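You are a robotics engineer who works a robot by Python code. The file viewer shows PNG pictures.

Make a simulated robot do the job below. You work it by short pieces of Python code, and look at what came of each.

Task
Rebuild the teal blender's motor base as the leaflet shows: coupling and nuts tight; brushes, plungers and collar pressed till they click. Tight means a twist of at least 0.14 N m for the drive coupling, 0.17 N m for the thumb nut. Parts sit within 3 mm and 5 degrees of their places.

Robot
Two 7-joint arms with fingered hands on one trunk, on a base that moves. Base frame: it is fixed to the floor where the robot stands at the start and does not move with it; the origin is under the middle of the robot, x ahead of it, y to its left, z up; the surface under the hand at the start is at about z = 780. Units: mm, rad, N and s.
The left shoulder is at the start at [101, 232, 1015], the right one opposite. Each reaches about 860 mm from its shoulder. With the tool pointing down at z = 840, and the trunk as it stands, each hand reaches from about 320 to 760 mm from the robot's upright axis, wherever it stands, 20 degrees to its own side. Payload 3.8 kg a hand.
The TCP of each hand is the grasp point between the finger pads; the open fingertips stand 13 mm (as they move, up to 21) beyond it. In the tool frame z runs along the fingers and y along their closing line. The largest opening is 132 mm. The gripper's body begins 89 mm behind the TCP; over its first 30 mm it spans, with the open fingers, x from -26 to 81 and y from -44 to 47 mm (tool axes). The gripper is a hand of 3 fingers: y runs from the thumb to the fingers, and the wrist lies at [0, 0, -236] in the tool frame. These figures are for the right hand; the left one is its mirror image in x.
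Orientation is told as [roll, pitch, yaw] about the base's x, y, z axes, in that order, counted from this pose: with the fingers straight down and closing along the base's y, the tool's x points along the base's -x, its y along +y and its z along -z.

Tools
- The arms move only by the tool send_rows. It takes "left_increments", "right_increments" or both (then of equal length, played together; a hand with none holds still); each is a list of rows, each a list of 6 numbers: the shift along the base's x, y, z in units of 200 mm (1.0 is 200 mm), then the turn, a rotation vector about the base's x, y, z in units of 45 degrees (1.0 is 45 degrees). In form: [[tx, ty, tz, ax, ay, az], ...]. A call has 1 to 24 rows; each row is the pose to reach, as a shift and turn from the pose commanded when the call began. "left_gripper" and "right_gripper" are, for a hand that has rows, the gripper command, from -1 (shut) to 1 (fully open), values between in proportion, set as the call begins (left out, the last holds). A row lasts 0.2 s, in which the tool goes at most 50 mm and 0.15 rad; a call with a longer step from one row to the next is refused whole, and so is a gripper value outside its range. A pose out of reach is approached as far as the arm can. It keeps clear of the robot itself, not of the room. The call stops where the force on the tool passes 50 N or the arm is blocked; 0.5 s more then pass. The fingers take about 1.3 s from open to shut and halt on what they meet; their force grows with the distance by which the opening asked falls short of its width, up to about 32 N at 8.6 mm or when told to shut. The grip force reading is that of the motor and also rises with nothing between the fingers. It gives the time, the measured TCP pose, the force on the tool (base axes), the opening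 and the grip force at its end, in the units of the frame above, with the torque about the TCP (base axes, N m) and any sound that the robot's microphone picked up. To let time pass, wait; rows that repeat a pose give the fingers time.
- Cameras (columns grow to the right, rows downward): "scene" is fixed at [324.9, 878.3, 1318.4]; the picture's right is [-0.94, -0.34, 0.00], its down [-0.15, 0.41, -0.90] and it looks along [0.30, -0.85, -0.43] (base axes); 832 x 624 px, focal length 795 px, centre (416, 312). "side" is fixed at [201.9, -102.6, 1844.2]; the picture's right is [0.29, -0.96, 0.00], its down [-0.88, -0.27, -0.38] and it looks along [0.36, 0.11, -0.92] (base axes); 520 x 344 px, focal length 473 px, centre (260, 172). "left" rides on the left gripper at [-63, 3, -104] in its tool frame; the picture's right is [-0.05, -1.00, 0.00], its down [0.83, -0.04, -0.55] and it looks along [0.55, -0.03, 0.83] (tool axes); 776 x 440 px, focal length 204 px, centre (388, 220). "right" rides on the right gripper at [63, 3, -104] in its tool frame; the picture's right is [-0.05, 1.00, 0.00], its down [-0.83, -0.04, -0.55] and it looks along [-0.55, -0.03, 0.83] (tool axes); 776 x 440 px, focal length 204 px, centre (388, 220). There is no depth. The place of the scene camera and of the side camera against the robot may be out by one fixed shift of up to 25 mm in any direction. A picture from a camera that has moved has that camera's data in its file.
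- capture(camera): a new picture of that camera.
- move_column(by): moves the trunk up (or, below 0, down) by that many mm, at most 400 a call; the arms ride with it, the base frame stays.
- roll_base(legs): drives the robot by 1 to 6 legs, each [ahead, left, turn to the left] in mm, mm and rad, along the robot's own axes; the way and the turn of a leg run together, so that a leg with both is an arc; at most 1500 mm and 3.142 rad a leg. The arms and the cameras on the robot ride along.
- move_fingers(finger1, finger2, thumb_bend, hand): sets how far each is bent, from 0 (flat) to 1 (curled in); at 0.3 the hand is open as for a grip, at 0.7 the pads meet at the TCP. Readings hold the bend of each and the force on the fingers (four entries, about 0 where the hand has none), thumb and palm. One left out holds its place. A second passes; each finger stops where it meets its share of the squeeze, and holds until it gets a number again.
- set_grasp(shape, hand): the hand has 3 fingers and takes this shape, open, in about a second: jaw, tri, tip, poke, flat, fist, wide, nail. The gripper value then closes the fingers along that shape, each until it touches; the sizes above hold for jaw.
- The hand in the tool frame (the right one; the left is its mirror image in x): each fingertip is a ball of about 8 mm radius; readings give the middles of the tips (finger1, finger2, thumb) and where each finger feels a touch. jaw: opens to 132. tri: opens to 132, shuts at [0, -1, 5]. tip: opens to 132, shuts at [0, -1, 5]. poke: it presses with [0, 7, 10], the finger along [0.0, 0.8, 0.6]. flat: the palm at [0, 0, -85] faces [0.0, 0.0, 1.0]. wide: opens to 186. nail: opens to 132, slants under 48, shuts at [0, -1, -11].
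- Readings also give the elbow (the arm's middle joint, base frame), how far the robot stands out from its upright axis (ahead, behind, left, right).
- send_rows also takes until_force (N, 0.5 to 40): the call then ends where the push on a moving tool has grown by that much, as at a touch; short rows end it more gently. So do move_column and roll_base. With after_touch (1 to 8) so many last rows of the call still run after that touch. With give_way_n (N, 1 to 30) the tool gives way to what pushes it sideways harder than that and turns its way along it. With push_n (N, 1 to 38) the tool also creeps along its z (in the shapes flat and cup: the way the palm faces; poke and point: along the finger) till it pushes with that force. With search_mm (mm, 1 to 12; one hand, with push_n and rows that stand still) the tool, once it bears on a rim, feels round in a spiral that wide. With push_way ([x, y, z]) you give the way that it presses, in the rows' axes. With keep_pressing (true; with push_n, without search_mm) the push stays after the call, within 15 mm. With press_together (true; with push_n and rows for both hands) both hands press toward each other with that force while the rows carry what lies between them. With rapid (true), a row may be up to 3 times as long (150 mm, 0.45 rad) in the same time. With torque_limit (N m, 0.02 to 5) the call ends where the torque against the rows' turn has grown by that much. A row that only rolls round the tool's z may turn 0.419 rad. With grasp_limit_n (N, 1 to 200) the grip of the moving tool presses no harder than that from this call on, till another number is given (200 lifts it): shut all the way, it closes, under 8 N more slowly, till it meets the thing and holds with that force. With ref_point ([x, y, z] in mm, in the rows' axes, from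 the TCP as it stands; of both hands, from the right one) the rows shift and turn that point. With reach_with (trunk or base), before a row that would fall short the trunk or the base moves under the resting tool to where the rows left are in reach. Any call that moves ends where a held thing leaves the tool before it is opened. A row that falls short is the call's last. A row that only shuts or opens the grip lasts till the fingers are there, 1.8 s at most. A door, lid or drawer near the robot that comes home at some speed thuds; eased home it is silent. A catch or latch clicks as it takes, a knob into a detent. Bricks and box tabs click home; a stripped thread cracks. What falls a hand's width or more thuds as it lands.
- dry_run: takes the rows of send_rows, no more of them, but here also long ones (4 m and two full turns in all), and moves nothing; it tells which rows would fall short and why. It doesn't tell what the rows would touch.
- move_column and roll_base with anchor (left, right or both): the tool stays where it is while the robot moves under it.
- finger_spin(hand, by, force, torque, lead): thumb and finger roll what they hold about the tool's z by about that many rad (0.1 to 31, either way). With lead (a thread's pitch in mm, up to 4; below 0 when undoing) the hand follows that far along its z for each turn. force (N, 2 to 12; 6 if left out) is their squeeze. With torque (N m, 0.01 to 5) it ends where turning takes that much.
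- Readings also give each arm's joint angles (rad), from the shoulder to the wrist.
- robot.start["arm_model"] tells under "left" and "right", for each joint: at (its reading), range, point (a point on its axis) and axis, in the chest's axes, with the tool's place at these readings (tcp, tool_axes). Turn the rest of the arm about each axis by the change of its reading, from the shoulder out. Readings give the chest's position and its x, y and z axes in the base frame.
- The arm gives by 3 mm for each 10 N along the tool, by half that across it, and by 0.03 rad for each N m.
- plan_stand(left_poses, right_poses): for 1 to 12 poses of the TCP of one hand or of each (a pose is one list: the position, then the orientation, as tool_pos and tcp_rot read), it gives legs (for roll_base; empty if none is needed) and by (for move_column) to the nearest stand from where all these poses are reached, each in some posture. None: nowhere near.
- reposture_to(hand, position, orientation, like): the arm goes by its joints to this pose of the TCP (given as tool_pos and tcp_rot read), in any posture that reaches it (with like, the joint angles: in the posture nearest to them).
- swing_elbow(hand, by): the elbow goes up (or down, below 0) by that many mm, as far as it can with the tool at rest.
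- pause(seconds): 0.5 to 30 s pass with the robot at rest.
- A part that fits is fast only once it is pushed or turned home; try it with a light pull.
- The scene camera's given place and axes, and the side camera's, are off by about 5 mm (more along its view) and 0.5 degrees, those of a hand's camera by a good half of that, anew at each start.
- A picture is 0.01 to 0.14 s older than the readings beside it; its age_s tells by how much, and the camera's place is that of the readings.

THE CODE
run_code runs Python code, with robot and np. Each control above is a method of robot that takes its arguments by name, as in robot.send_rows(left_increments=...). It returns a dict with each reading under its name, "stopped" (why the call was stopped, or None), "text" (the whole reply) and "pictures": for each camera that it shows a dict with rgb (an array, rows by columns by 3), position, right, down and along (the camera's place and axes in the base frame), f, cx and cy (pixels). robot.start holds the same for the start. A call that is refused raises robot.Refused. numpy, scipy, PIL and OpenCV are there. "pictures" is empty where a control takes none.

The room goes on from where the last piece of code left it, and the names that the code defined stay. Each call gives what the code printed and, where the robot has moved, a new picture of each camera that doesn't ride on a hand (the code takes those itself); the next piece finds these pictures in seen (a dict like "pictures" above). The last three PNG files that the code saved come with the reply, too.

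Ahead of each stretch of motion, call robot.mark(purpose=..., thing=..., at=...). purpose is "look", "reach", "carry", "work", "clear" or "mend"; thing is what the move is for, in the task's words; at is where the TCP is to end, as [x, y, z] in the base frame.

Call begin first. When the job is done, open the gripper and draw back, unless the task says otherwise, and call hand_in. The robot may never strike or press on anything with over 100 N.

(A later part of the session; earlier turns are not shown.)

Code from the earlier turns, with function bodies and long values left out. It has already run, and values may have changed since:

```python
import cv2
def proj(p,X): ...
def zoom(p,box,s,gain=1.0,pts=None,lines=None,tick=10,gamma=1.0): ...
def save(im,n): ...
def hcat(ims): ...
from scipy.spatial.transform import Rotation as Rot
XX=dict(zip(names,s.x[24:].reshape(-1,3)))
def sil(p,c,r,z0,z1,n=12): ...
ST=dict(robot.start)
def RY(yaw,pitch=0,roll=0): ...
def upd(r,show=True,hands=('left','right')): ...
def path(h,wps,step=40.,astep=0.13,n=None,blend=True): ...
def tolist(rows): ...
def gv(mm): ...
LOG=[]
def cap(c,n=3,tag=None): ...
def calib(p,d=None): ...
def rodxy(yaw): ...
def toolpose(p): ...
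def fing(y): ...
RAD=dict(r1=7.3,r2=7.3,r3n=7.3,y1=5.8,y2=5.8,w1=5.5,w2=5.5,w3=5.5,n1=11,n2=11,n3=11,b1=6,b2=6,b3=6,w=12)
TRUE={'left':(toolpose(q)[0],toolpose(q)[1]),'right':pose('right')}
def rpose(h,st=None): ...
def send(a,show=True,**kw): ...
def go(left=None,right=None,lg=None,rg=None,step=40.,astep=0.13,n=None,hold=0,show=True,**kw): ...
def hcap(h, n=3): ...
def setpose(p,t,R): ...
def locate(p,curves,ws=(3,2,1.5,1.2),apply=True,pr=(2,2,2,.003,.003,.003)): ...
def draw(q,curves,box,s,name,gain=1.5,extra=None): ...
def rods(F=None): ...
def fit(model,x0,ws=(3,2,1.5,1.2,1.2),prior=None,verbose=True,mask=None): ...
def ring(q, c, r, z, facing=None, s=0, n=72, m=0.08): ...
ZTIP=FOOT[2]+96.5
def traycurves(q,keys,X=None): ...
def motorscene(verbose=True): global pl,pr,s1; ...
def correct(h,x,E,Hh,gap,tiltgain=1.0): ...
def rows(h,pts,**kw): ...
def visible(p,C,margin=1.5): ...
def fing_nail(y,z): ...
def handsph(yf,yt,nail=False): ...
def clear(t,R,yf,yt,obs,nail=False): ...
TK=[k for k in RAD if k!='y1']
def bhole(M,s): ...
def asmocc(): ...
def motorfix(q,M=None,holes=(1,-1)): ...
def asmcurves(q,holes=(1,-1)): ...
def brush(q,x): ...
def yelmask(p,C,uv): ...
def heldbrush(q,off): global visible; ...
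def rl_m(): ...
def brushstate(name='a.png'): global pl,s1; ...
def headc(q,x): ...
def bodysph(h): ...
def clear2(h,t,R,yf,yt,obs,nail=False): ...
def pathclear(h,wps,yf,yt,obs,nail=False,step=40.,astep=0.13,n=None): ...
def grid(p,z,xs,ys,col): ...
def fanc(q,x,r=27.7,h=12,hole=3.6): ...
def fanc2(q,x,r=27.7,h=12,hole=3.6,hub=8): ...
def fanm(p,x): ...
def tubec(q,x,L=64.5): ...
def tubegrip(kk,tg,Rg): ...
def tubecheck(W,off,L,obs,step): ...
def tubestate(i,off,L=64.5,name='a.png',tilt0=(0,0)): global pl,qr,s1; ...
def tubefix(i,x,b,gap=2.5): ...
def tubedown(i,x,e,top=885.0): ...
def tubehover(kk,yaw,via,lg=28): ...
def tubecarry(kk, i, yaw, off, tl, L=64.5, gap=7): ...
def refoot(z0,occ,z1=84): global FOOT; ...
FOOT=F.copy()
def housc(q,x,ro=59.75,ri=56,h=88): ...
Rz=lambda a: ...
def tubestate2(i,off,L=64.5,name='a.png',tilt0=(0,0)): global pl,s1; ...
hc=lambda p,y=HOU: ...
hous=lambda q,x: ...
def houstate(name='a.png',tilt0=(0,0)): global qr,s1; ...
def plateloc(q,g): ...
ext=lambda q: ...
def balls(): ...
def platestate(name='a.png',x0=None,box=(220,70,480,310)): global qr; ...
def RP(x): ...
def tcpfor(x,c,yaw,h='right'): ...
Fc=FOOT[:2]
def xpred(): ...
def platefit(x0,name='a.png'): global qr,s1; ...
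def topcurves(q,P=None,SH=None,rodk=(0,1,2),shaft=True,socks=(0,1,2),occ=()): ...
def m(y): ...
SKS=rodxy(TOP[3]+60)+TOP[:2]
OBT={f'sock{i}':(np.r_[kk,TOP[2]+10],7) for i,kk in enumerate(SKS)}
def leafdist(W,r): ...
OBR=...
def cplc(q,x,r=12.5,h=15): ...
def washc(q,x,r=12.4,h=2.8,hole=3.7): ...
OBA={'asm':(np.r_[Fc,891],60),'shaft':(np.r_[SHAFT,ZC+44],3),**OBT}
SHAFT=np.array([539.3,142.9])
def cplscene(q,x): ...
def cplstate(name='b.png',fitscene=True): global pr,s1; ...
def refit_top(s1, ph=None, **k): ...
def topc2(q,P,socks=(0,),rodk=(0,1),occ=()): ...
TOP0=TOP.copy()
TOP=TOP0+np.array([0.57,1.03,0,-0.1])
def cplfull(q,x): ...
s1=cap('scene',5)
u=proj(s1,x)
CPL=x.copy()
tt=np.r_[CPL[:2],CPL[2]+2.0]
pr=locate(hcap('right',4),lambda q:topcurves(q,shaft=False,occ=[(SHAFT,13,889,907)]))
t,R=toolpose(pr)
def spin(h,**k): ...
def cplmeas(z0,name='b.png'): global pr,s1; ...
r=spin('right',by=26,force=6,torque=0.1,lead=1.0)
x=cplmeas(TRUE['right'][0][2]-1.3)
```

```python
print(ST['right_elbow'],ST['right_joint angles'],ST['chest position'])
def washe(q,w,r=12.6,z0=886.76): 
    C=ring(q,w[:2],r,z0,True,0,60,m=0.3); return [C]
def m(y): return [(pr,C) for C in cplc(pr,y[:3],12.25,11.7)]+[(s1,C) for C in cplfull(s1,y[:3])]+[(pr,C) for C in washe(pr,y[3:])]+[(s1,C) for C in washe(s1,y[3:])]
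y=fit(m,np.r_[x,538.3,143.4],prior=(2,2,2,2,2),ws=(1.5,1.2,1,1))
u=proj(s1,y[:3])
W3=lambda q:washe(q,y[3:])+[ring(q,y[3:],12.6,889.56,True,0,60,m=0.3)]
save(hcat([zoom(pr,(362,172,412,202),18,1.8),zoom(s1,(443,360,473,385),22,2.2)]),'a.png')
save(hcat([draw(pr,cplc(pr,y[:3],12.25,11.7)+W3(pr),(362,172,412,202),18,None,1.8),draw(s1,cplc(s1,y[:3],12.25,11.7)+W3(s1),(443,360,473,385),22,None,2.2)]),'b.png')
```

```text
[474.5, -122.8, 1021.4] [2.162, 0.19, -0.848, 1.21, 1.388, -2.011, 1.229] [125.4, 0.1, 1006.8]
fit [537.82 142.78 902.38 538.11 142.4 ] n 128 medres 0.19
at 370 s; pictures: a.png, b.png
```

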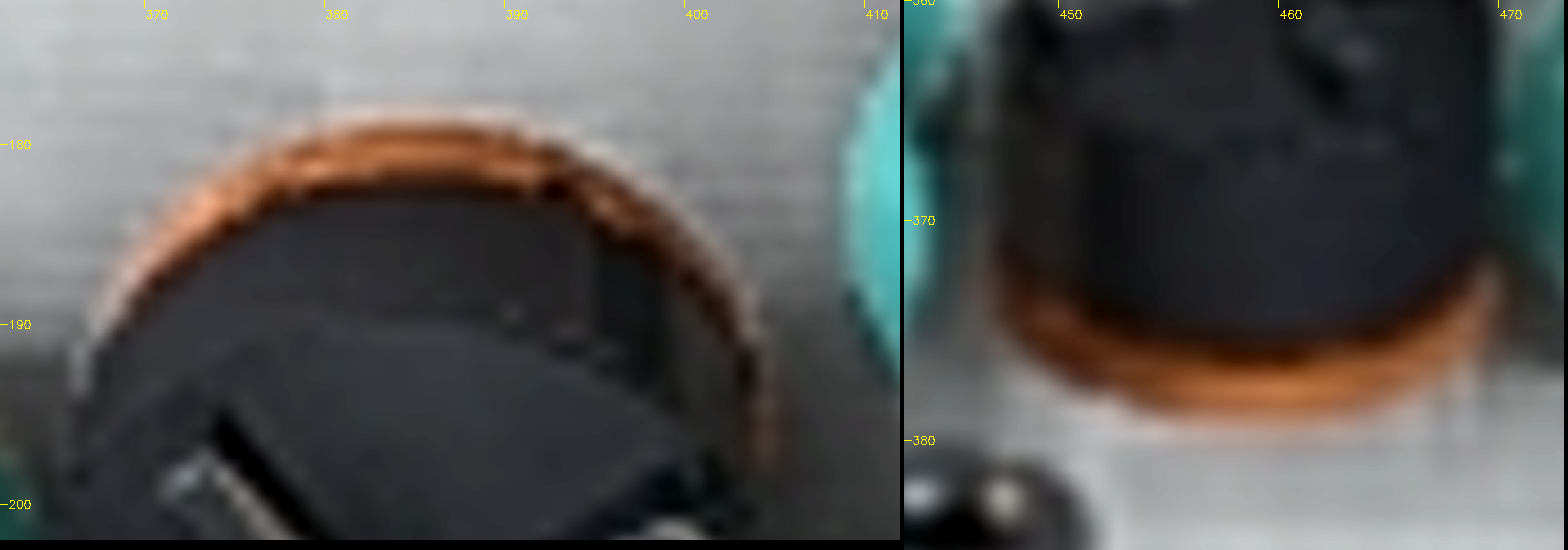

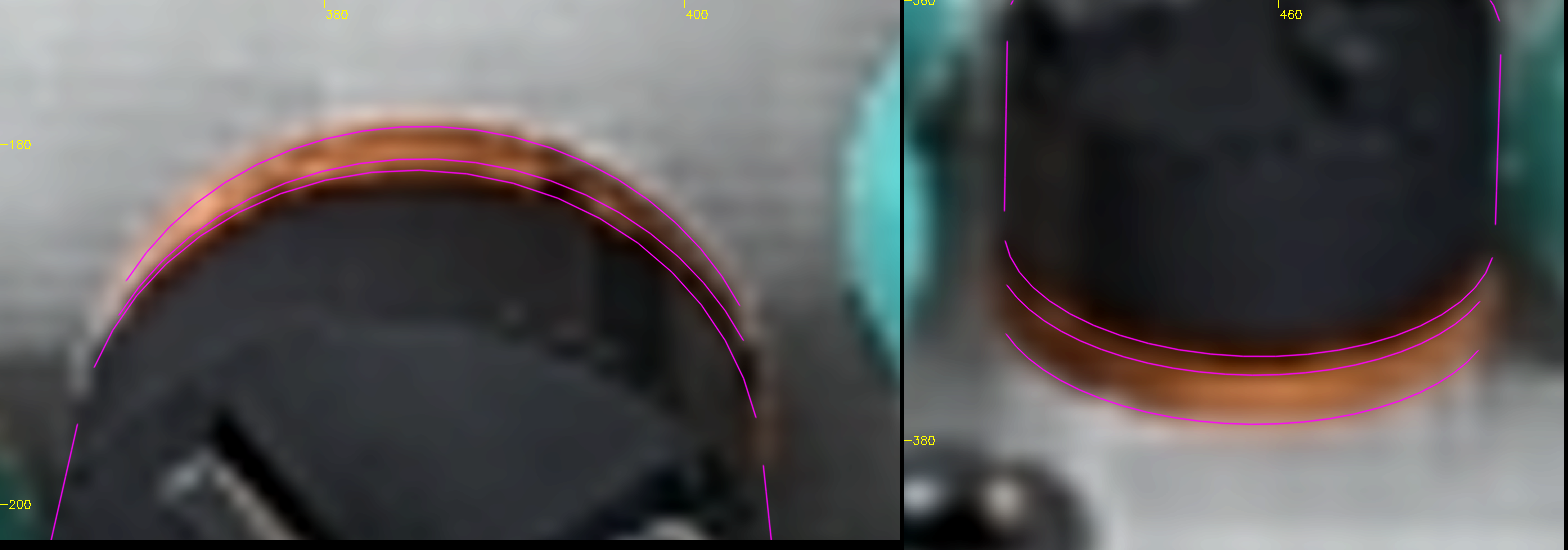

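```python
r=robot.swing_elbow(hand='right',by=70); upd(r,True,['right']); print(r['right_elbow'],r['right_joint angles'])
pr=locate(hcap('right',4),lambda q:topcurves(q,shaft=False,occ=[(SHAFT,13,889,904)]),pr=(2,2,2,.006,.006,.008))
CPL=np.array([538.3,142.6,902.4])
r=go(right=[(CPL+[0,0,1.7],RY(-78,0,0))],n=2,hold=1)
pr=locate(hcap('right',4),lambda q:topcurves(q,shaft=False,occ=[(SHAFT,13,889,904)]),pr=(2,2,2,.004,.004,.006)); t,R=toolpose(pr)
x=fit(lambda x:[(pr,C) for C in cplc(pr,x,12.25,11.7)],y[:3],prior=(1,1,0.05)); print('in tool',R.T@(x-t))
for dz in (0,0.06):
    try: print(robot.dry_run(right_increments=tolist([[0,0,-dz*(i+1)/200,0,0,-0.4*(i+1)/(np.pi/4)] for i in range(3)]))['text'][:200])
    except Exception as e: print('refused',e)
```

```text
t 370.7 stopped: None
   right [539.1, 143.6, 901.7] [ -0.92  -0.23 -77.98] F [-0.1, -0.1, 0.0] M [-0.01, 0.02, -0.03] gap 26.2 gf 0.0 ff [0.3, 0.0, 0.0, 0.1, 0.0, 0.0]
[478.1, -140.6, 1084.2] [2.353, 0.316, -1.204, 1.216, 1.733, -1.752, 1.232]
   locate shift [-0.06  0.16 -0.02] [-0.04 -0.11  0.03] -> tool [539.4  143.98 901.31] [ -0.78  -0.13 -78.47]
t 371.4 stopped: None
   right joints allow a turn about the tool's z of [1.745, -4.189]
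   right [537.9, 140.8, 903.8] [ -0.06  -0.29 -77.46] F [0.2, 0.3, -0.1] M [-0.02, -0.01, 0.0] gap 26.1 gf 0.1 ff [0.0, 0.1, 0.1, 0.0, 0.1, 0.1]
   est right [538.3  142.58 904.1 ] [ -0.  -0. -78.]
   locate shift [-0.23 -0.24 -0.31] [-0.02 -0.01  0.09] -> tool [538.16 142.32 903.8 ] [  0.    -0.02 -77.91]
fit [537.86 142.84 902.4 ] n 51 medres 0.13
in tool [ 0.57 -0.18  1.41]
every row is in reach
right fingertips at the last pose, as now bent (base frame): [[560.0, 130.0, 899.0], [541.0, 116.0, 900.0], [525.0, 160.0, 901.0]]
every row is in reach
right fingertips at the last pose, as now bent (base frame): [[560.0, 130.0, 899.0], [541.0, 116.0, 900.0], [525.0, 160.0, 901.0]]
at 371 s; pictures: scene, side
```

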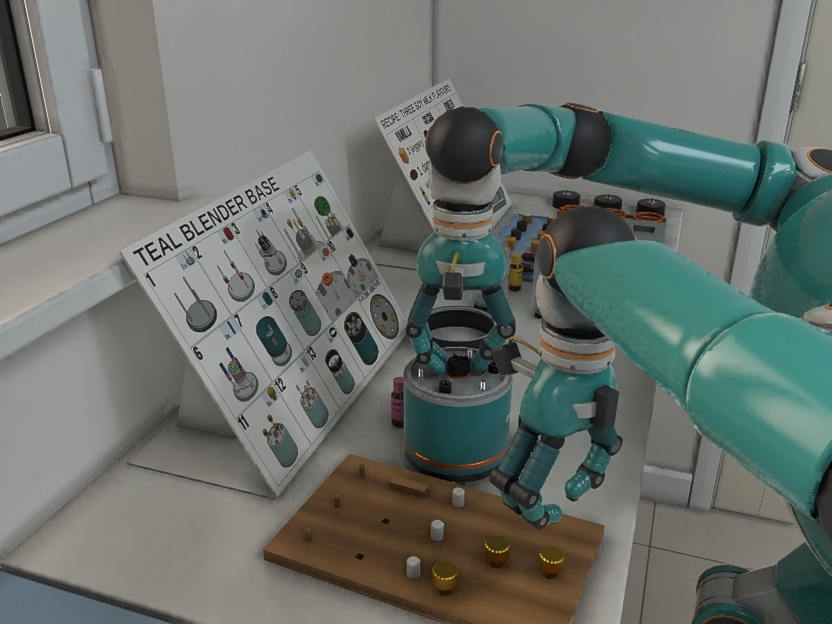

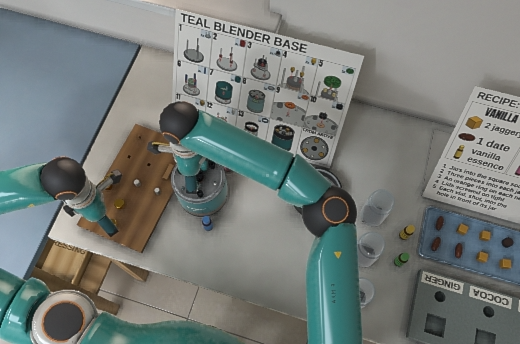

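```python
def turn(h,ang,per=0.1,lead=1.0,hold=0,shift=(0,0,0),**kw):
    # ang>0: clockwise from above (tightens)
    n=int(np.ceil(abs(ang)/per)); v=np.ones(n)
    if n>=6 and per>0.2: v=np.r_[0.4,np.ones(n-1),0.45]; n=len(v)
    a=np.cumsum(v)/v.sum()*ang
    rws=[list((np.array(shift)*ai/ang+[0,0,-lead*ai/(2*np.pi)])/200)+[0,0,-ai/(np.pi/4)] for ai in a]
    p0=np.array(ST[h+'_tool_pos']); T0=TRUE[h]; R0=rpose(h)[1]
    r=robot.send_rows(**{h+'_increments':tolist(rws+[rws[-1]]*hold)},**kw); upd(r,True,[h])
    j=r[h+'_joint angles']; dR=Rot.from_matrix(rpose(h)[1]@R0.T).as_rotvec()[2]
    done=ang if not r['stopped'] else (-dR if abs(ang)<3 else (-dR)%(2*np.pi))
    TRUE[h]=(T0[0]+np.array(shift)*done/ang+[0,0,-lead*done/(2*np.pi)],Rot.from_rotvec([0,0,-done]).as_matrix()@T0[1])
    print('   turned %.2f'%done,'joints',j,'elbow',r[h+'_elbow']); return r
r=send({'right_increments':[[0]*6]*2,'right_gripper':gv(0)},grasp_limit_n=16); print(r['right_fingertips'])
r=turn('right',1.4,per=0.1,torque_limit=0.2)
x=cplmeas(902.3)
```

```text
t 372.7 stopped: None
   left_mean force [0.18, 0.05, -0.01]
   right_mean force [-0.41, -0.11, -0.05]
   right_touch [[6.8, 11.2, 5.1], [-6.6, 9.0, 3.2], [-1.1, -12.6, 3.1]]
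   right joints allow a turn about the tool's z of [1.745, -4.189]
   right [538.2, 141.7, 904.6] [ -0.06  -0.29 -77.46] F [-0.6, 0.1, 0.0] M [0.02, -0.05, -0.02] gap 17.3 gf 12.2 ff [5.3, 4.3, 0.1, 0.0, 9.7, 0.0]
   est right [538.16 142.32 903.8 ] [  0.    -0.02 -77.91]
[[12.5, 15.0, 5.1], [-11.7, 12.7, 4.4], [0.5, -18.2, 4.2]]
t 376.5 stopped: stopped in row 11 (right hand): the torque grew by the amount asked; the commanded pose is now the measured one
   right_touch [[7.1, 8.5, 8.9], [-10.2, 11.2, 4.1], [0.3, -10.1, 2.7]]
   right joints allow a turn about the tool's z of [0.873, -5.061]
   stopped in row 11 (right hand) the torque grew by the amount asked; the commanded pose is now the measured one
   right [538.4, 140.8, 903.2] [   0.     -0.23 -129.55] F [0.7, 0.4, 0.6] M [0.0, -0.01, -0.06] gap 13.4 gf 16.0 ff [6.5, 10.0, 0.0, 0.1, 11.4, 0.0]
   turned 0.91 joints [2.37, 0.335, -1.239, 1.246, 1.758, -1.717, 2.142] elbow [475.4, -144.3, 1093.1]
   locate shift [ 0.76  0.92 -3.43] [0.89 1.53 2.84] -> tool [538.31 142.77 900.68] [  -1.75   -0.28 -127.14]
fit [539.6  139.73  21.46] n 169 medres 0.25
plate [539.6  139.73  21.46]
fit [538.87 141.05 902.21] n 20 medres 0.15
coupling [538.87 141.05 902.21] tool [-1.04  1.44 -1.57] bottom 890.5
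at 377 s; pictures: scene, side, b.png
```

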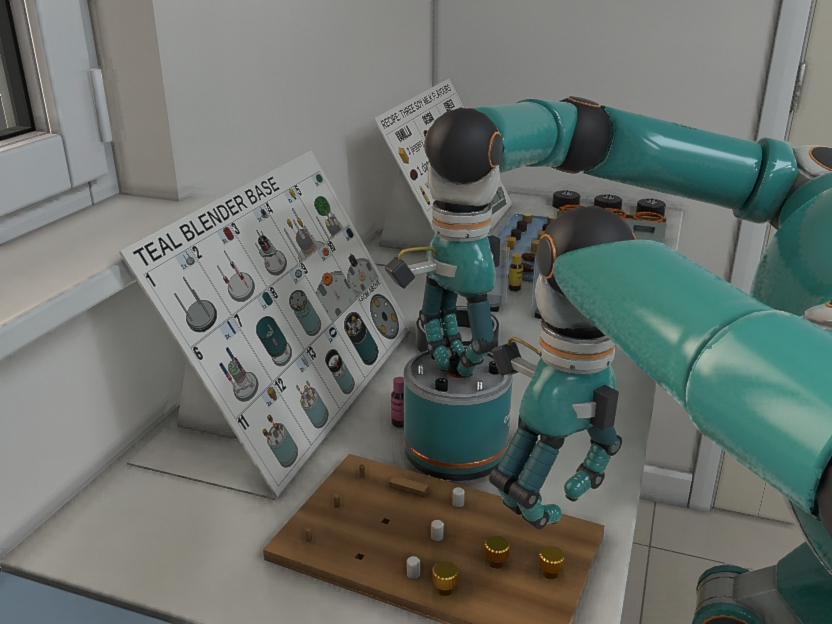

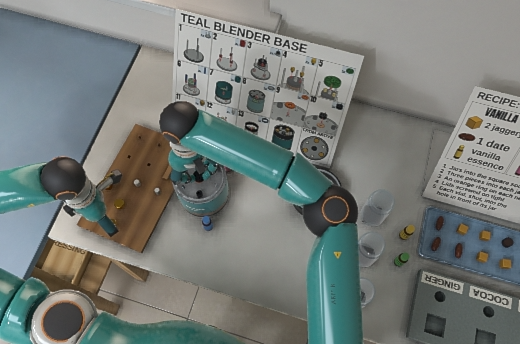

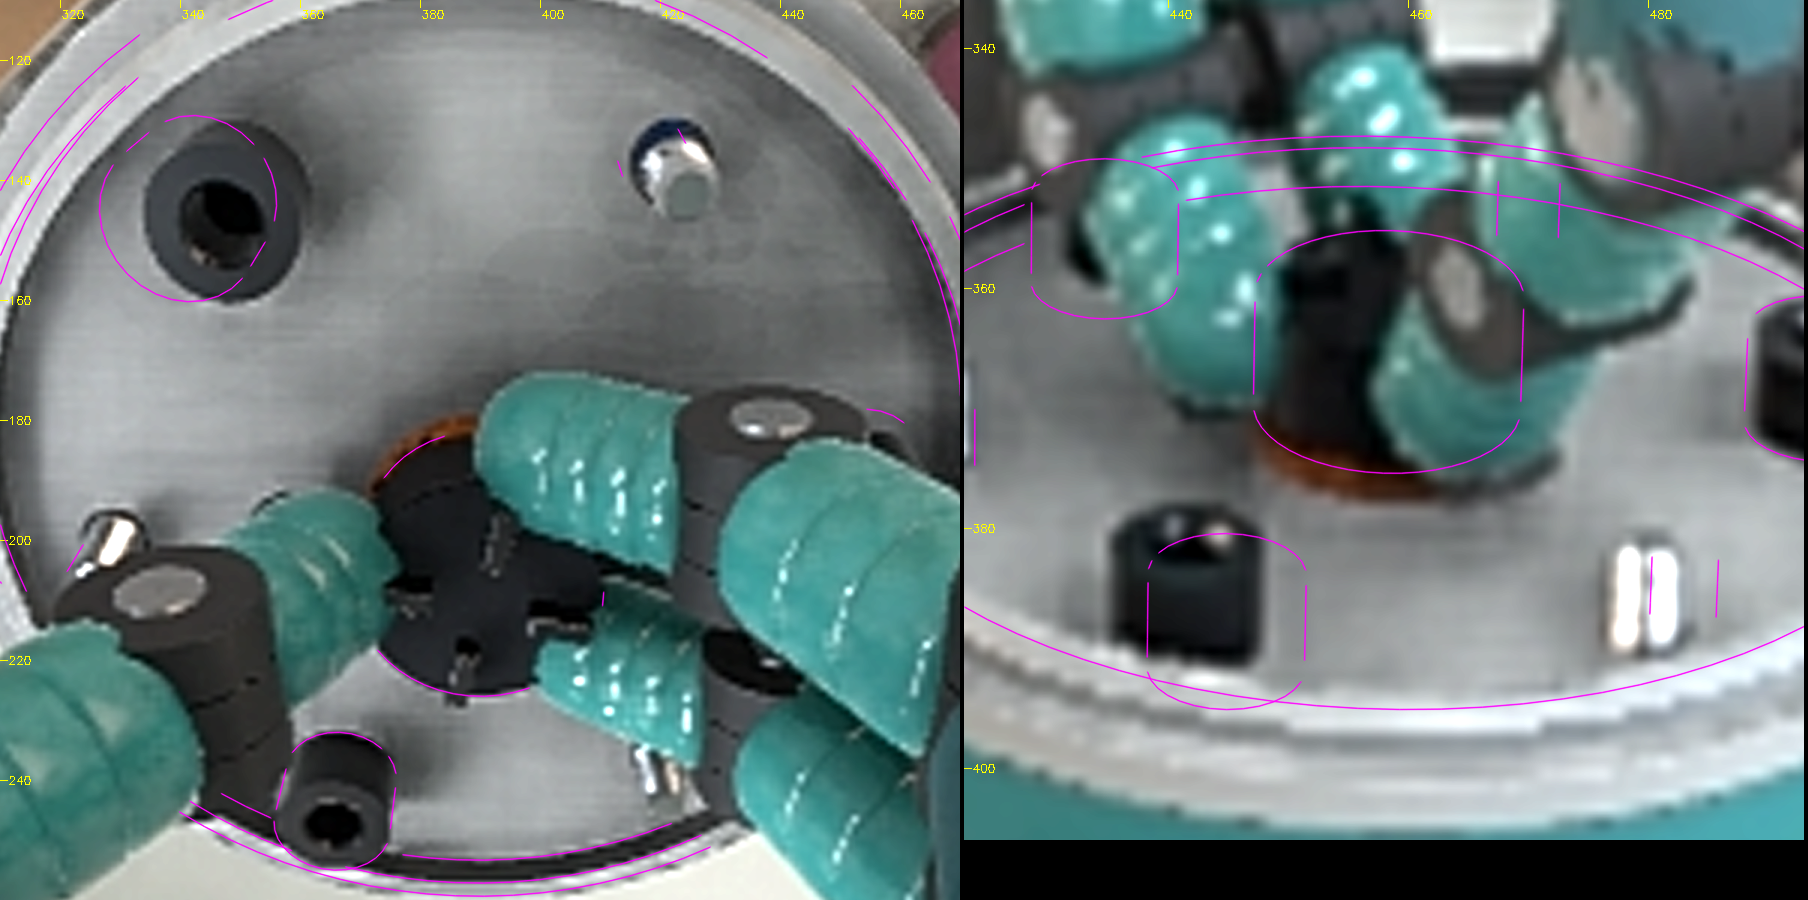

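```python
r=robot.capture(camera='side'); print(r.keys())
def moments(h,n=12):
    M=[];F=[]
    for i in range(n):
        r=robot.capture(camera='side')
        if h+'_moment' in r: M.append(r[h+'_moment']); F.append(r[h+'_wrist_force'])
    M=np.array(M);F=np.array(F); print('M',np.round(M.mean(0),3).tolist(),'sd',np.round(M.std(0),3).tolist(),'F',F.mean(0),'t',r.get('time_s')); return M.mean(0)
if 'right_moment' in r: moments('right')
```

```text
dict_keys(['stopped', 'text', 'taken', 'pictures'])
at 377 s; pictures: none, as the robot has not moved
```

```python
def setasm(P,F=None):
    global TOP,FOOT,Fc,SKS,OBT,OBA
    TOP=np.array(P,float)
    if F is not None: FOOT=np.array(F,float); Fc=FOOT[:2].copy()
    SKS=rodxy(TOP[3]+60)+TOP[:2]
    OBT={**{'sock%d'%i:(np.r_[SKS[i],896.8],7) for i in range(3)},**{'rod%d'%i:(np.r_[rods()[i],ZTIP],3) for i in range(3)}}
    OBA={'asm':(np.r_[Fc,891.],60),'cpl':(np.r_[Fc,906.5],12.5),**OBT}
prev=[p for p in LOG if p['cam']=='right']
print([p['st']['time_s'] for p in prev[-5:]])
TOPb=TOP.copy()
qb=locate(setpose(prev[-2],np.array([538.16,142.32,903.8]),RY(-77.91)),lambda q:topcurves(q,shaft=False,occ=[(SHAFT,13,889,904)]),apply=False)
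xs=refit_top(s1)
setasm([xs[0]+0.3,xs[1]-0.1,886.76,xs[2]],[xs[0]+0.3,xs[1]-0.1,799.15,xs[2]])
TRUE['right']=(np.array([538.5,141.5,903.3]),RY(-130.0))
pr=locate(hcap('right',4),lambda q:topcurves(q,shaft=False,rodk=(),occ=[(SHAFT,13,889,904)]),ws=(5,4,3,2,1.5,1.2),pr=(3,3,1,.003,.003,.02))
def rect(q,c,z,half=16,s=20,gain=4):
    g=np.arange(-half,half,1/s); X,Y=np.meshgrid(c[1]-g*0,g)  # placeholder
    U,V=np.meshgrid(g,g); P=np.stack([c[0]-V,c[1]-U,np.full_like(U,z)],-1); uv=proj(q,P.reshape(-1,3)).reshape(*U.shape,2).astype(np.float32)
    return np.clip(cv2.remap(q['rgb'].astype(np.float32),uv[...,0],uv[...,1],cv2.INTER_CUBIC)*gain,0,255).astype(np.uint8)
save(hcat([rect(qb,[537.9,142.8],906.4),rect(pr,TOP[:2],906.4)]),'a.png')
u=proj(s1,TOP[:3])
save(hcat([draw(pr,topcurves(pr,shaft=False),(300,100,480,270),5,None,1.6),draw(s1,topcurves(s1,shaft=False),(u[0]-60,u[1]-45,u[0]+60,u[1]+115),6,None,1.5)]),'b.png')
```

```text
[294.8, 369.6, 370.7, 371.4, 376.5]
   locate shift [0.05 0.01 0.01] [-0.01 -0.01  0.01] -> tool [538.22 142.32 903.82] [  0.01  -0.01 -77.9 ]
fit [539.6  139.73  21.46] n 169 medres 0.25
   locate shift [ 0.55  0.97 -0.87] [-0.21 -0.    0.46] -> tool [539.4  141.76 902.59] [   0.14   -0.16 -129.54]
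at 377 s; pictures: a.png, b.png
```

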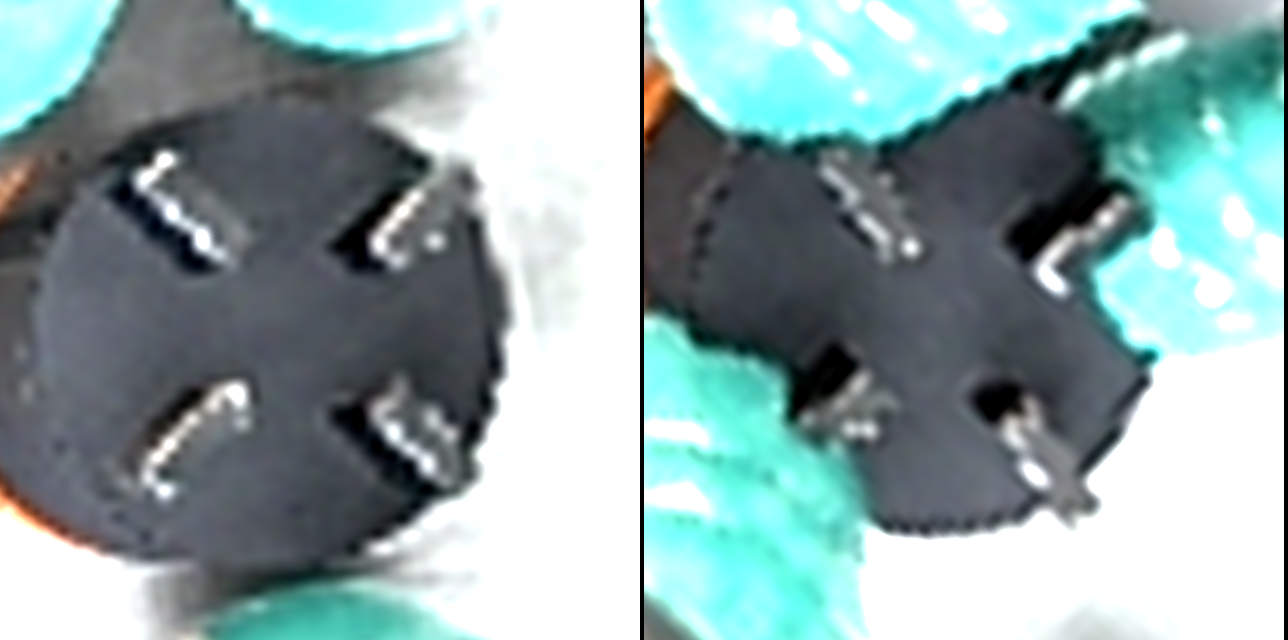

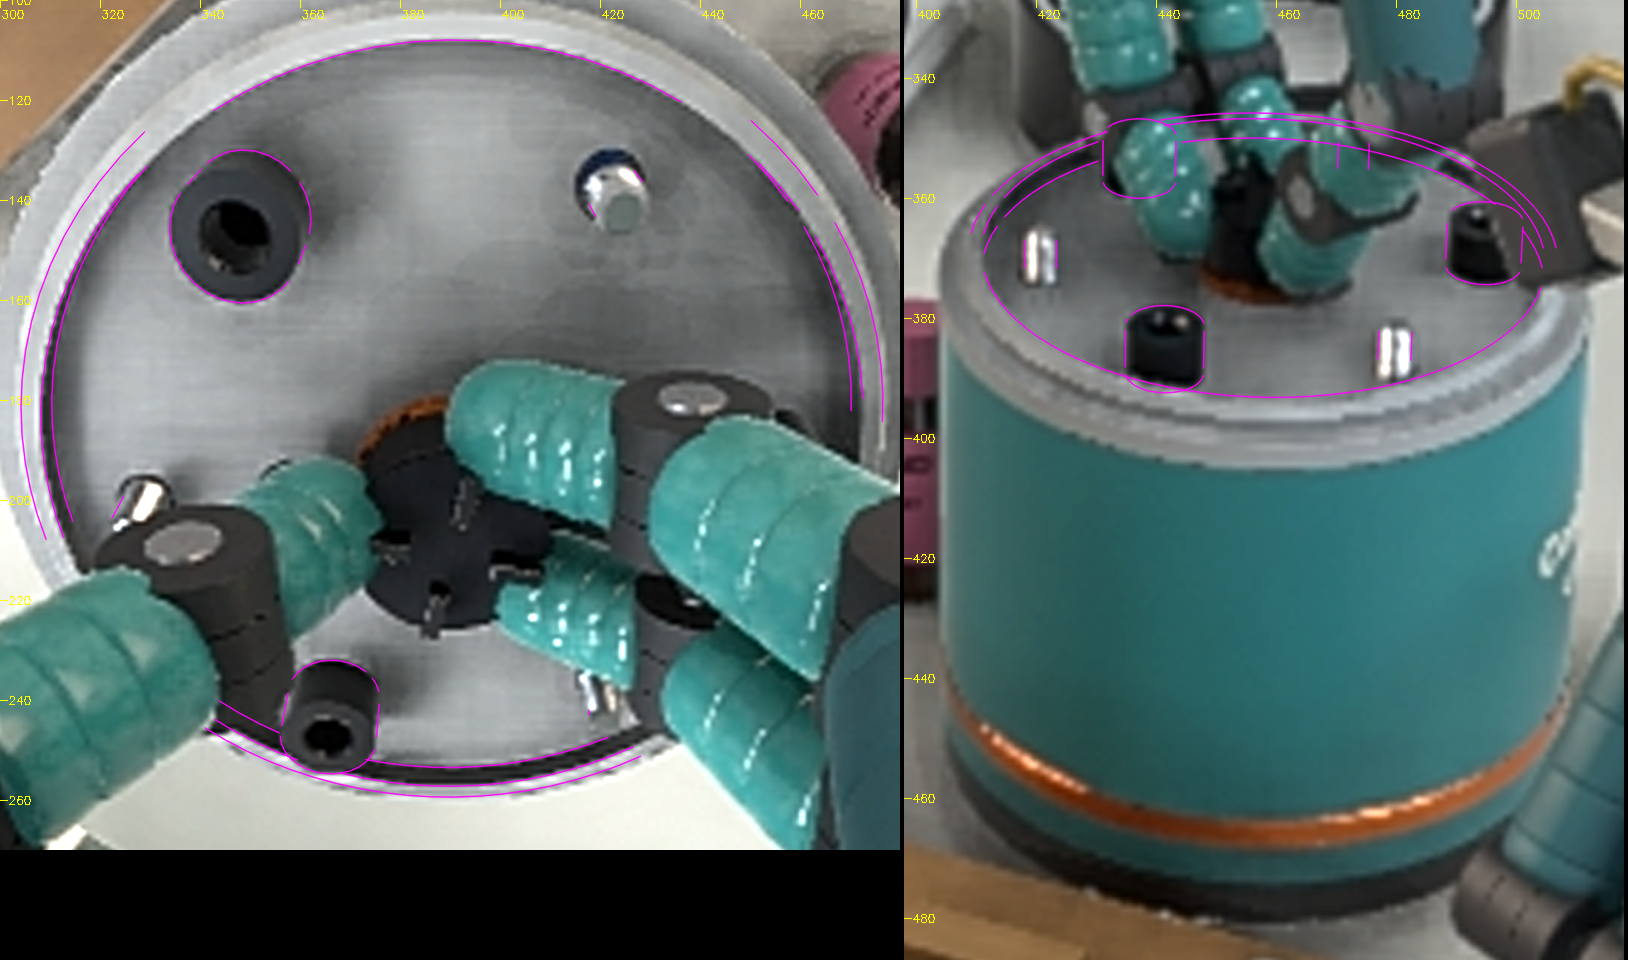

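```python
for i in range(4):
    r=turn('right',0.035,per=0.02,lead=0,hold=1,torque_limit=0.32)
    if r['right_moment'][2]>=0.19 or r['stopped']: break
r=robot.pause(seconds=0.5); print(r['right_moment'],r['right_mean force'],r['right_fingertips'],r['right_finger forces'])
s1=cap('scene',5); print(refit_top(s1))
pr=locate(hcap('right',4),lambda q:topcurves(q,shaft=False,rodk=(),occ=[(SHAFT,13,889,904)]),ws=(5,4,3,2,1.5,1.2),pr=(3,3,1,.003,.003,.03),apply=False)
save(rect(pr,TOP[:2],906.4),'a.png')
```

```text
t 377.6 stopped: None
   right_touch [[7.4, 8.9, 9.5], [-9.3, 11.0, 3.4], [0.5, -9.6, 3.3]]
   right joints allow a turn about the tool's z of [0.873, -5.061]
   right [538.5, 140.9, 903.2] [  -0.11   -0.11 -131.44] F [2.3, -0.1, 0.4] M [0.07, -0.02, 0.11] gap 12.8 gf 16.4 ff [8.9, 10.3, 0.0, 0.0, 11.7, 0.0]
   turned 0.04 joints [2.368, 0.337, -1.239, 1.246, 1.758, -1.716, 2.175] elbow [474.6, -147.3, 1093.1]
t 378.4 stopped: None
   right_touch [[7.2, 9.3, 8.9], [-9.5, 12.1, 3.4], [0.4, -10.0, 2.5]]
   right joints allow a turn about the tool's z of [1.222, -5.236]
   right [538.7, 141.3, 903.3] [   0.17   -0.06 -133.5 ] F [2.6, 1.2, -0.6] M [0.08, -0.03, 0.14] gap 11.8 gf 16.0 ff [11.0, 11.5, 0.0, 0.0, 13.4, 0.1]
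   turned 0.04 joints [2.37, 0.335, -1.241, 1.246, 1.756, -1.714, 2.211] elbow [475.6, -145.6, 1094.6]
t 379.1 stopped: None
   right_touch [[7.0, 8.6, 10.2], [-8.7, 11.7, 5.2], [-0.5, -9.8, 2.9]]
   right joints allow a turn about the tool's z of [0.698, -5.236]
   right [538.7, 141.2, 903.3] [  -0.11    0.17 -135.45] F [3.7, 1.1, 0.7] M [0.06, -0.03, 0.12] gap 11.8 gf 16.1 ff [11.5, 11.9, 0.1, 0.0, 13.2, 0.0]
   turned 0.04 joints [2.368, 0.339, -1.241, 1.251, 1.758, -1.71, 2.246] elbow [476.6, -147.9, 1089.8]
t 379.9 stopped: None
   right_touch [[7.6, 8.0, 11.2], [-9.9, 11.7, 5.9], [-1.8, -9.8, 2.2]]
   right joints allow a turn about the tool's z of [0.698, -5.236]
   right [538.8, 141.1, 903.2] [   0.      0.11 -137.45] F [3.1, 1.0, 0.1] M [0.05, -0.03, 0.15] gap 11.8 gf 16.5 ff [12.7, 12.0, 0.0, 0.1, 12.7, 0.1]
   turned 0.04 joints [2.37, 0.337, -1.241, 1.25, 1.758, -1.712, 2.283] elbow [475.3, -149.6, 1094.0]
[0.06, -0.03, 0.16] [3.07, 0.87, -0.36] [[11.7, 9.3, 5.1], [-12.5, 13.9, 4.2], [-0.3, -16.2, 2.7]] [12.6, 11.9, 0.0, 0.1, 12.8, 0.1]
fit [539.55 139.37  21.38] n 167 medres 0.23
[539.55 139.37  21.38]
   locate shift [-0.    0.76  0.37] [ 0.14 -0.2   0.43] -> tool [540.05 142.43 902.69] [   0.17    0.08 -137.13]
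at 380 s; pictures: scene, side, a.png
```

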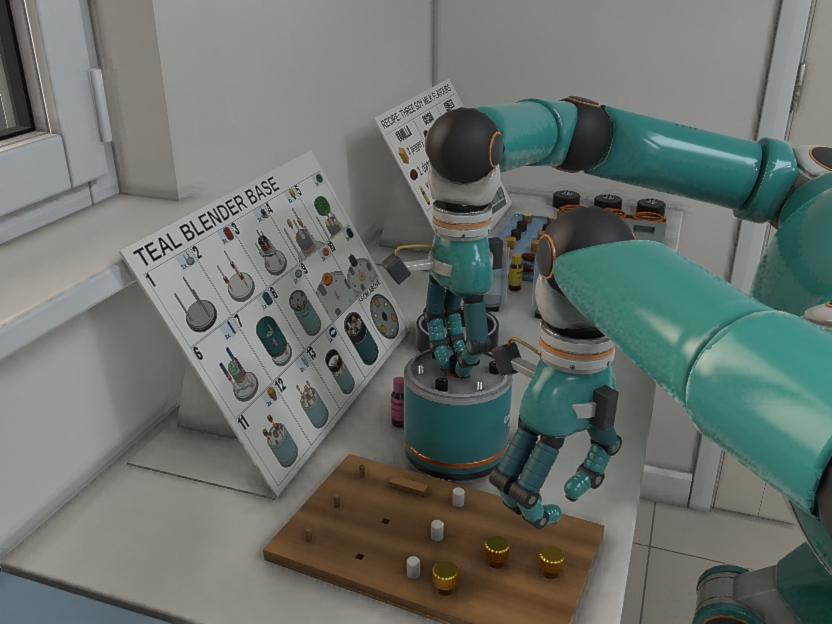

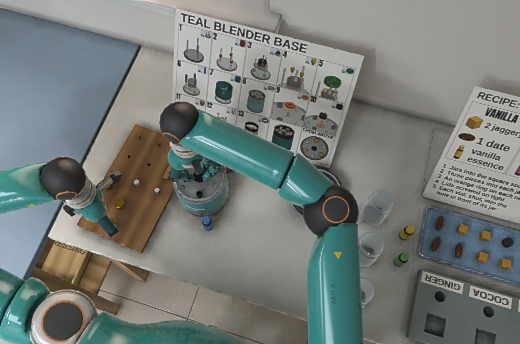

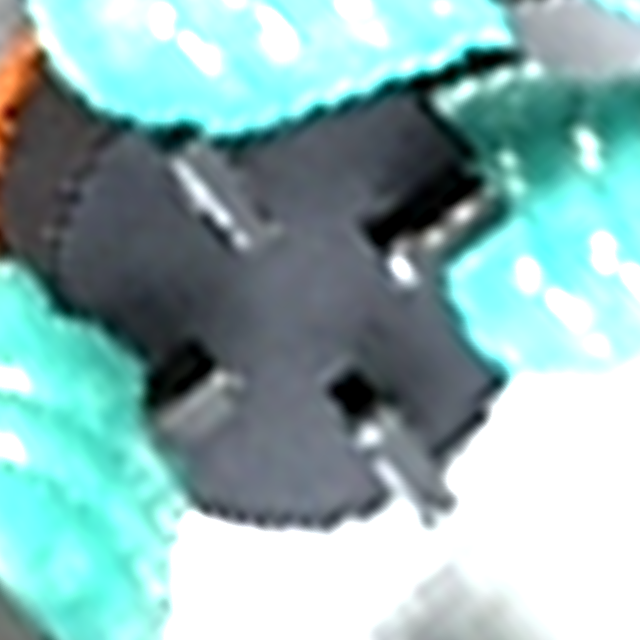

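```python
r=turn('right',0.2,per=0.04,lead=0,hold=0,torque_limit=0.085,grasp_limit_n=24)
print(r['right_fingertips'])
s1=cap('scene',5); print(refit_top(s1))
pr=locate(hcap('right',4),lambda q:topcurves(q,shaft=False,rodk=(),occ=[(SHAFT,13,889,904)]),ws=(5,4,3,2,1.5,1.2),pr=(3,3,1,.003,.003,.03),apply=False)
save(rect(pr,TOP[:2],906.4),'a.png')
```

```text
t 381.8 stopped: None
   right_touch [[7.3, 5.6, 10.2], [-10.4, 10.6, 5.6], [-0.8, -9.3, 2.2]]
   right joints allow a turn about the tool's z of [0.524, -5.411]
   right [540.2, 140.9, 904.1] [   0.23   -0.23 -148.85] F [3.2, -0.2, 0.0] M [-0.01, -0.12, 0.18] gap 11.9 gf 24.5 ff [13.5, 16.6, 0.0, 0.0, 18.4, 0.0]
   turned 0.20 joints [2.374, 0.335, -1.248, 1.243, 1.763, -1.714, 2.473] elbow [474.6, -146.5, 1094.0]
[[11.0, 6.2, 4.2], [-12.5, 13.9, 4.2], [0.3, -14.9, 3.4]]
fit [538.82 138.06  18.91] n 168 medres 0.25
[538.82 138.06  18.91]
   locate shift [ 1.07  3.36 -0.92] [-0.08  0.27  3.13] -> tool [541.58 142.04 901.97] [   0.06   -0.44 -145.89]
at 382 s; pictures: scene, side, a.png
```

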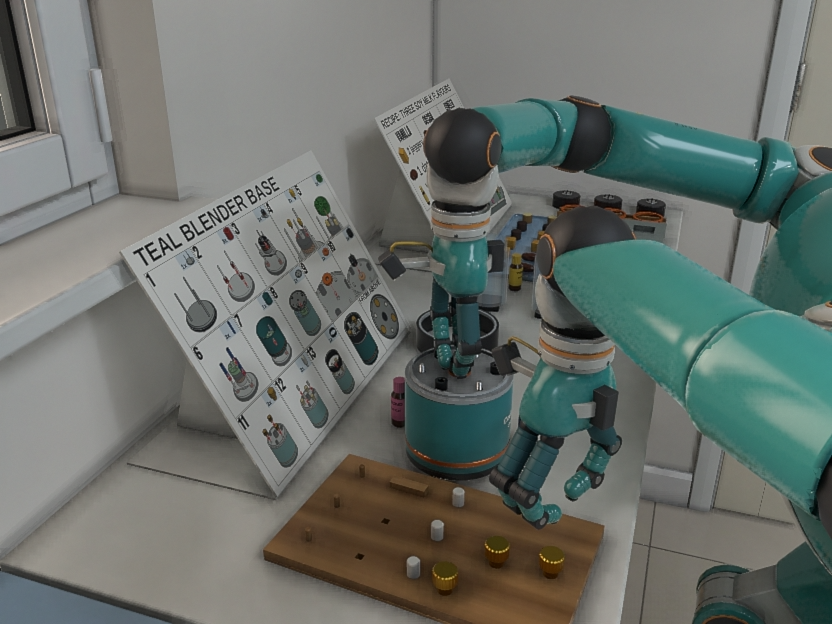

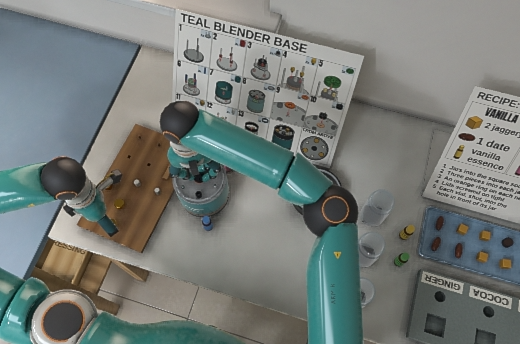

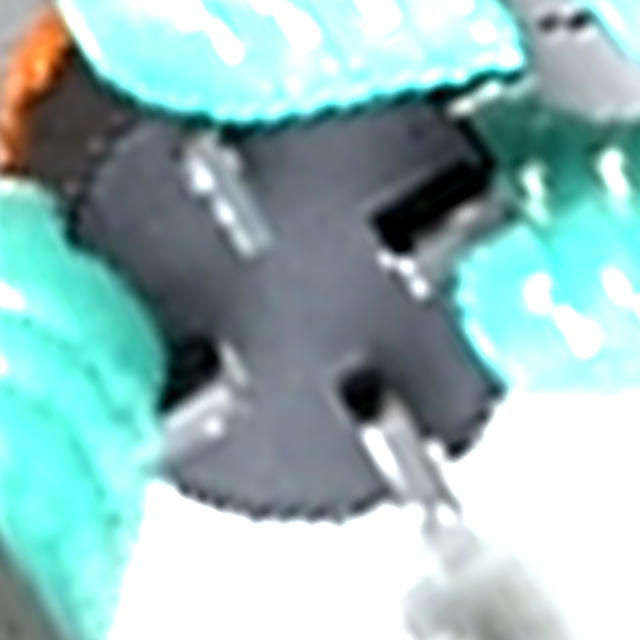

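```python
print(fing(16)); print(fing(20))
xs=refit_top(s1); setasm([xs[0]+0.3,xs[1]-0.1,886.76,xs[2]],[xs[0]+0.3,xs[1]-0.1,799.15,xs[2]]); print(TOP,rods(),SKS)
sc=[p for p in LOG if p['cam']=='scene']; p=calib([p for p in sc if abs(p['st']['time_s']-293.9)<0.1][-1])
save(zoom(p,(405,325,505,385),16,1.8),'a.png')
print(XX['n1'],XX['n2'],XX['n3'],RAD,TK)
```

```text
[[ 16.     5.     8.  ]
 [ 17.4    3.22   8.13]
 [ 18.79   1.44   8.26]
 [ 20.19  -0.34   8.39]
 [ 21.59  -2.12   8.52]
 [ 22.99  -3.9    8.65]
 [ 24.38  -5.67   8.78]
 [ 25.78  -7.45   8.91]
 [ 27.18  -9.23   9.04]
 [ 28.57 -11.01   9.17]
 [ 29.97 -12.79   9.3 ]
 [ 31.43 -15.89   9.5 ]
 [ 32.89 -18.99   9.7 ]
 [ 34.35 -22.09   9.9 ]
 [ 35.81 -25.19  10.1 ]
 [ 37.28 -28.29  10.3 ]
 [ 38.74 -31.39  10.5 ]
 [ 40.2  -34.49  10.7 ]
 [ 41.66 -37.59  10.9 ]
 [ 43.12 -40.69  11.1 ]
 [ 44.58 -43.79  11.3 ]
 [ 43.52 -48.61  11.37]
 [ 42.47 -53.43  11.44]
 [ 41.41 -58.25  11.51]
 [ 40.35 -63.07  11.58]
 [ 39.29 -67.9   11.65]
 [ 38.23 -72.72  11.72]
 [ 37.17 -77.54  11.79]
 [ 36.12 -82.36  11.86]
 [ 35.06 -87.18  11.93]
 [ 34.   -92.    12.  ]]
[[ 20.     5.     8.  ]
 [ 21.3    3.13   8.13]
 [ 22.59   1.26   8.26]
 [ 23.89  -0.61   8.39]
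 [ 25.18  -2.47   8.52]
 [ 26.48  -4.34   8.65]
 [ 27.77  -6.21   8.78]
 [ 29.07  -8.08   8.91]
 [ 30.36  -9.95   9.04]
 [ 31.66 -11.82   9.17]
 [ 32.96 -13.69   9.3 ]
 [ 34.3  -16.79   9.5 ]
 [ 35.64 -19.89   9.7 ]
 [ 36.98 -22.99   9.9 ]
 [ 38.32 -26.09  10.1 ]
 [ 39.66 -29.19  10.3 ]
 [ 41.01 -32.29  10.5 ]
 [ 42.35 -35.39  10.7 ]
 [ 43.69 -38.49  10.9 ]
 [ 45.03 -41.59  11.1 ]
 [ 46.37 -44.69  11.3 ]
 [ 45.14 -49.42  11.37]
 [ 43.9  -54.15  11.44]
 [ 42.66 -58.88  11.51]
 [ 41.42 -63.61  11.58]
 [ 40.19 -68.34  11.65]
 [ 38.95 -73.07  11.72]
 [ 37.71 -77.81  11.79]
 [ 36.47 -82.54  11.86]
 [ 35.24 -87.27  11.93]
 [ 34.   -92.    12.  ]]
fit [538.82 138.06  18.91] n 168 medres 0.25
[539.12 137.96 886.76  18.91] [[577.82 151.22]
 [508.3  164.85]
 [531.26  97.83]] [[546.99 178.1 ]
 [500.43 124.71]
 [569.95 111.08]]
[483.82 362.03 816.84] [448.51 314.48 816.81] [398.32 311.53 816.81] {'w1': 5.5, 'w2': 5.5, 'w3': 5.5, 'n1': 10.8, 'n2': 10.8, 'n3': 10.8} ['w1', 'w2', 'w3', 'n1', 'n2', 'n3']
at 382 s; pictures: a.png
```

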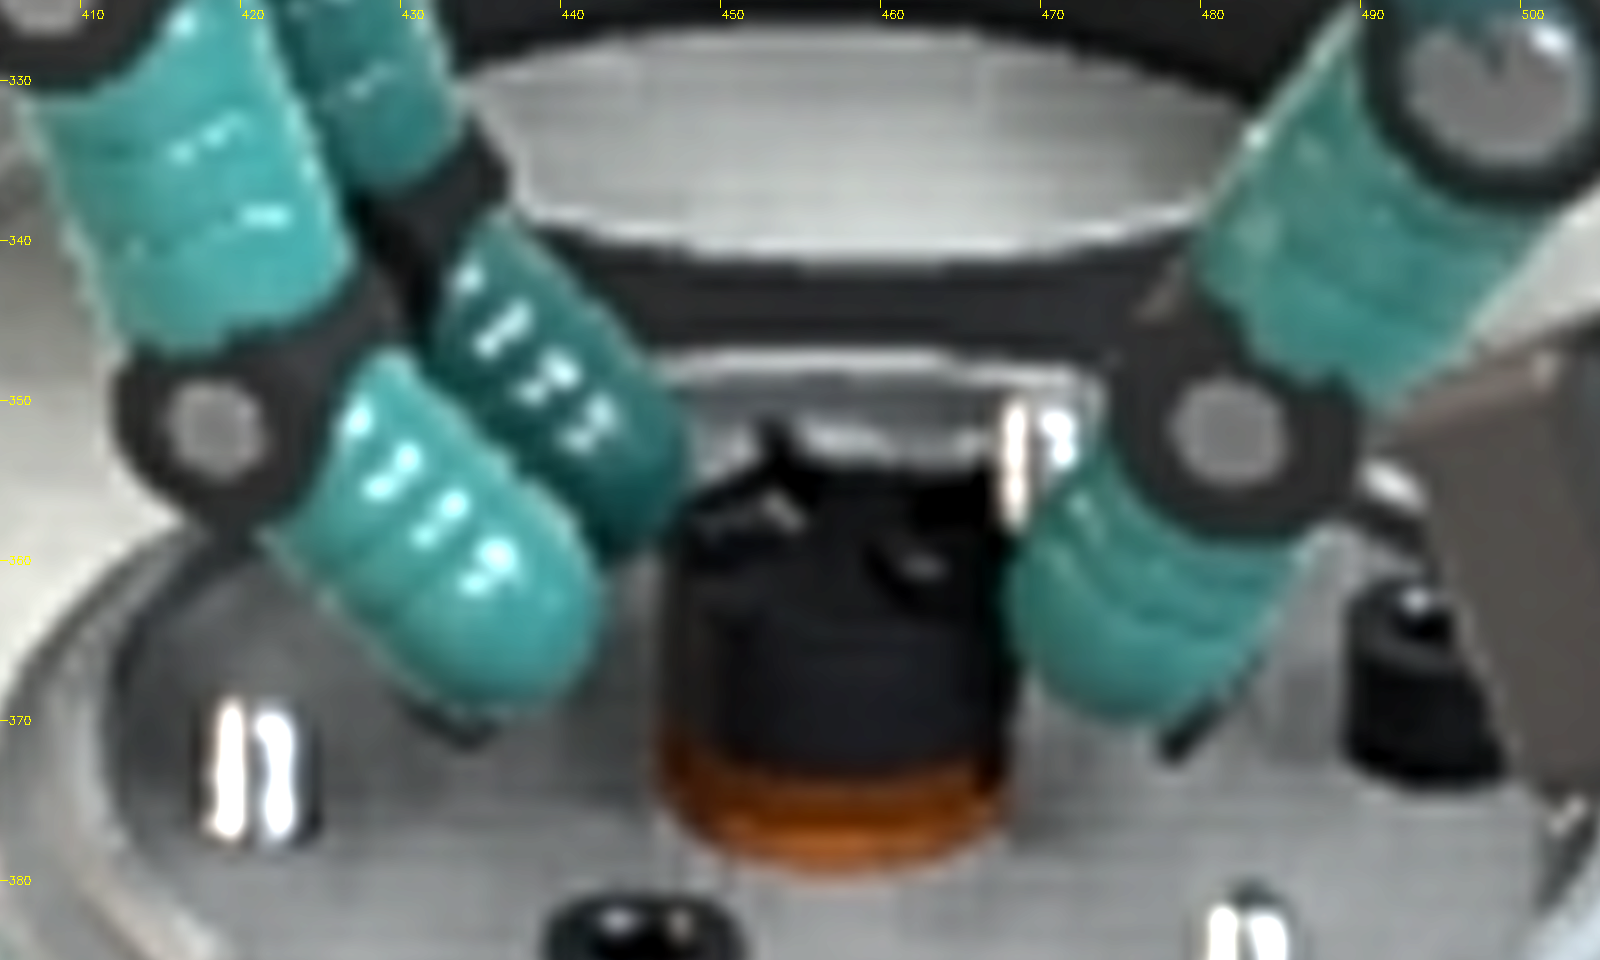

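```python
ob={'cpl':(np.r_[Fc,902.4],12.3),'teeth':(np.r_[Fc,906.4],11.3),**{k:v for k,v in OBT.items() if k[0]=='s'}}
rd=rods()[1]
for ztcp in (909.6,911.6,914.6):
  for yf,yt in ((12,-17.5),(20,-20.5)):
    print(ztcp,yf,[min(clear2('left',np.r_[rd,ztcp],RY(FOOT[3]+120+a),yf,yt,ob).values()) for a in range(0,360,20)])
t0,R0=TRUE['right']; t0=np.array([540.6,141.0,903.0]); TRUE['right']=(t0,rpose('right')[1])
W=[(t0+[0,0,30],None),(np.array([614,-118,905.]),RY(20))]
print(len(path('right',W,40,0.145)))
for yaw in (0,20,40): print(yaw,clear2('right',np.array([614,-118,805.]),RY(yaw),74,-75,{k:v for k,v in OBR.items() if k!='collar'}))
```

```text
909.6 12 [10.4, 6.4, 2.4, 0.8, 3.2, 3.2, 0.8, 2.4, 6.4, 10.4, 10.6, 13.0, 9.4, 6.3, 6.3, 9.4, 13.0, 10.6]
909.6 20 [5.1, 7.0, 0.3, -3.8, -1.4, -1.4, -3.8, 0.3, 7.0, 5.1, 7.4, 13.6, 9.4, 6.3, 6.3, 9.4, 13.6, 7.4]
911.6 12 [11.5, 6.8, 3.2, 2.1, 4.3, 4.3, 2.1, 3.2, 6.8, 11.5, 11.7, 13.8, 10.9, 8.1, 8.1, 10.9, 13.8, 11.7]
911.6 20 [6.4, 7.4, 0.8, -2.6, -0.2, -0.2, -2.6, 0.8, 7.4, 6.4, 8.5, 14.4, 10.9, 8.1, 8.1, 10.9, 14.4, 8.5]
914.6 12 [12.2, 7.5, 4.6, 4.1, 5.0, 5.0, 4.1, 4.6, 7.5, 12.2, 13.3, 15.3, 13.4, 11.0, 11.0, 13.4, 15.3, 13.3]
914.6 20 [8.6, 8.1, 1.6, -0.9, 1.6, 1.6, -0.9, 1.6, 8.1, 8.6, 10.5, 15.8, 13.4, 11.0, 11.0, 13.4, 15.8, 10.5]
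23
0 {'jar1': 40.2, 'leaflet': 45.8, 'jar2': 97.0, 'yb': 144.2}
20 {'leaflet': 21.2, 'jar1': 61.8, 'jar2': 93.2, 'asm': 158.5}
40 {'leaflet': -0.3, 'jar1': 54.6, 'jar2': 95.8, 'asm': 138.7}
at 382 s; pictures: none, as the robot has not moved
```

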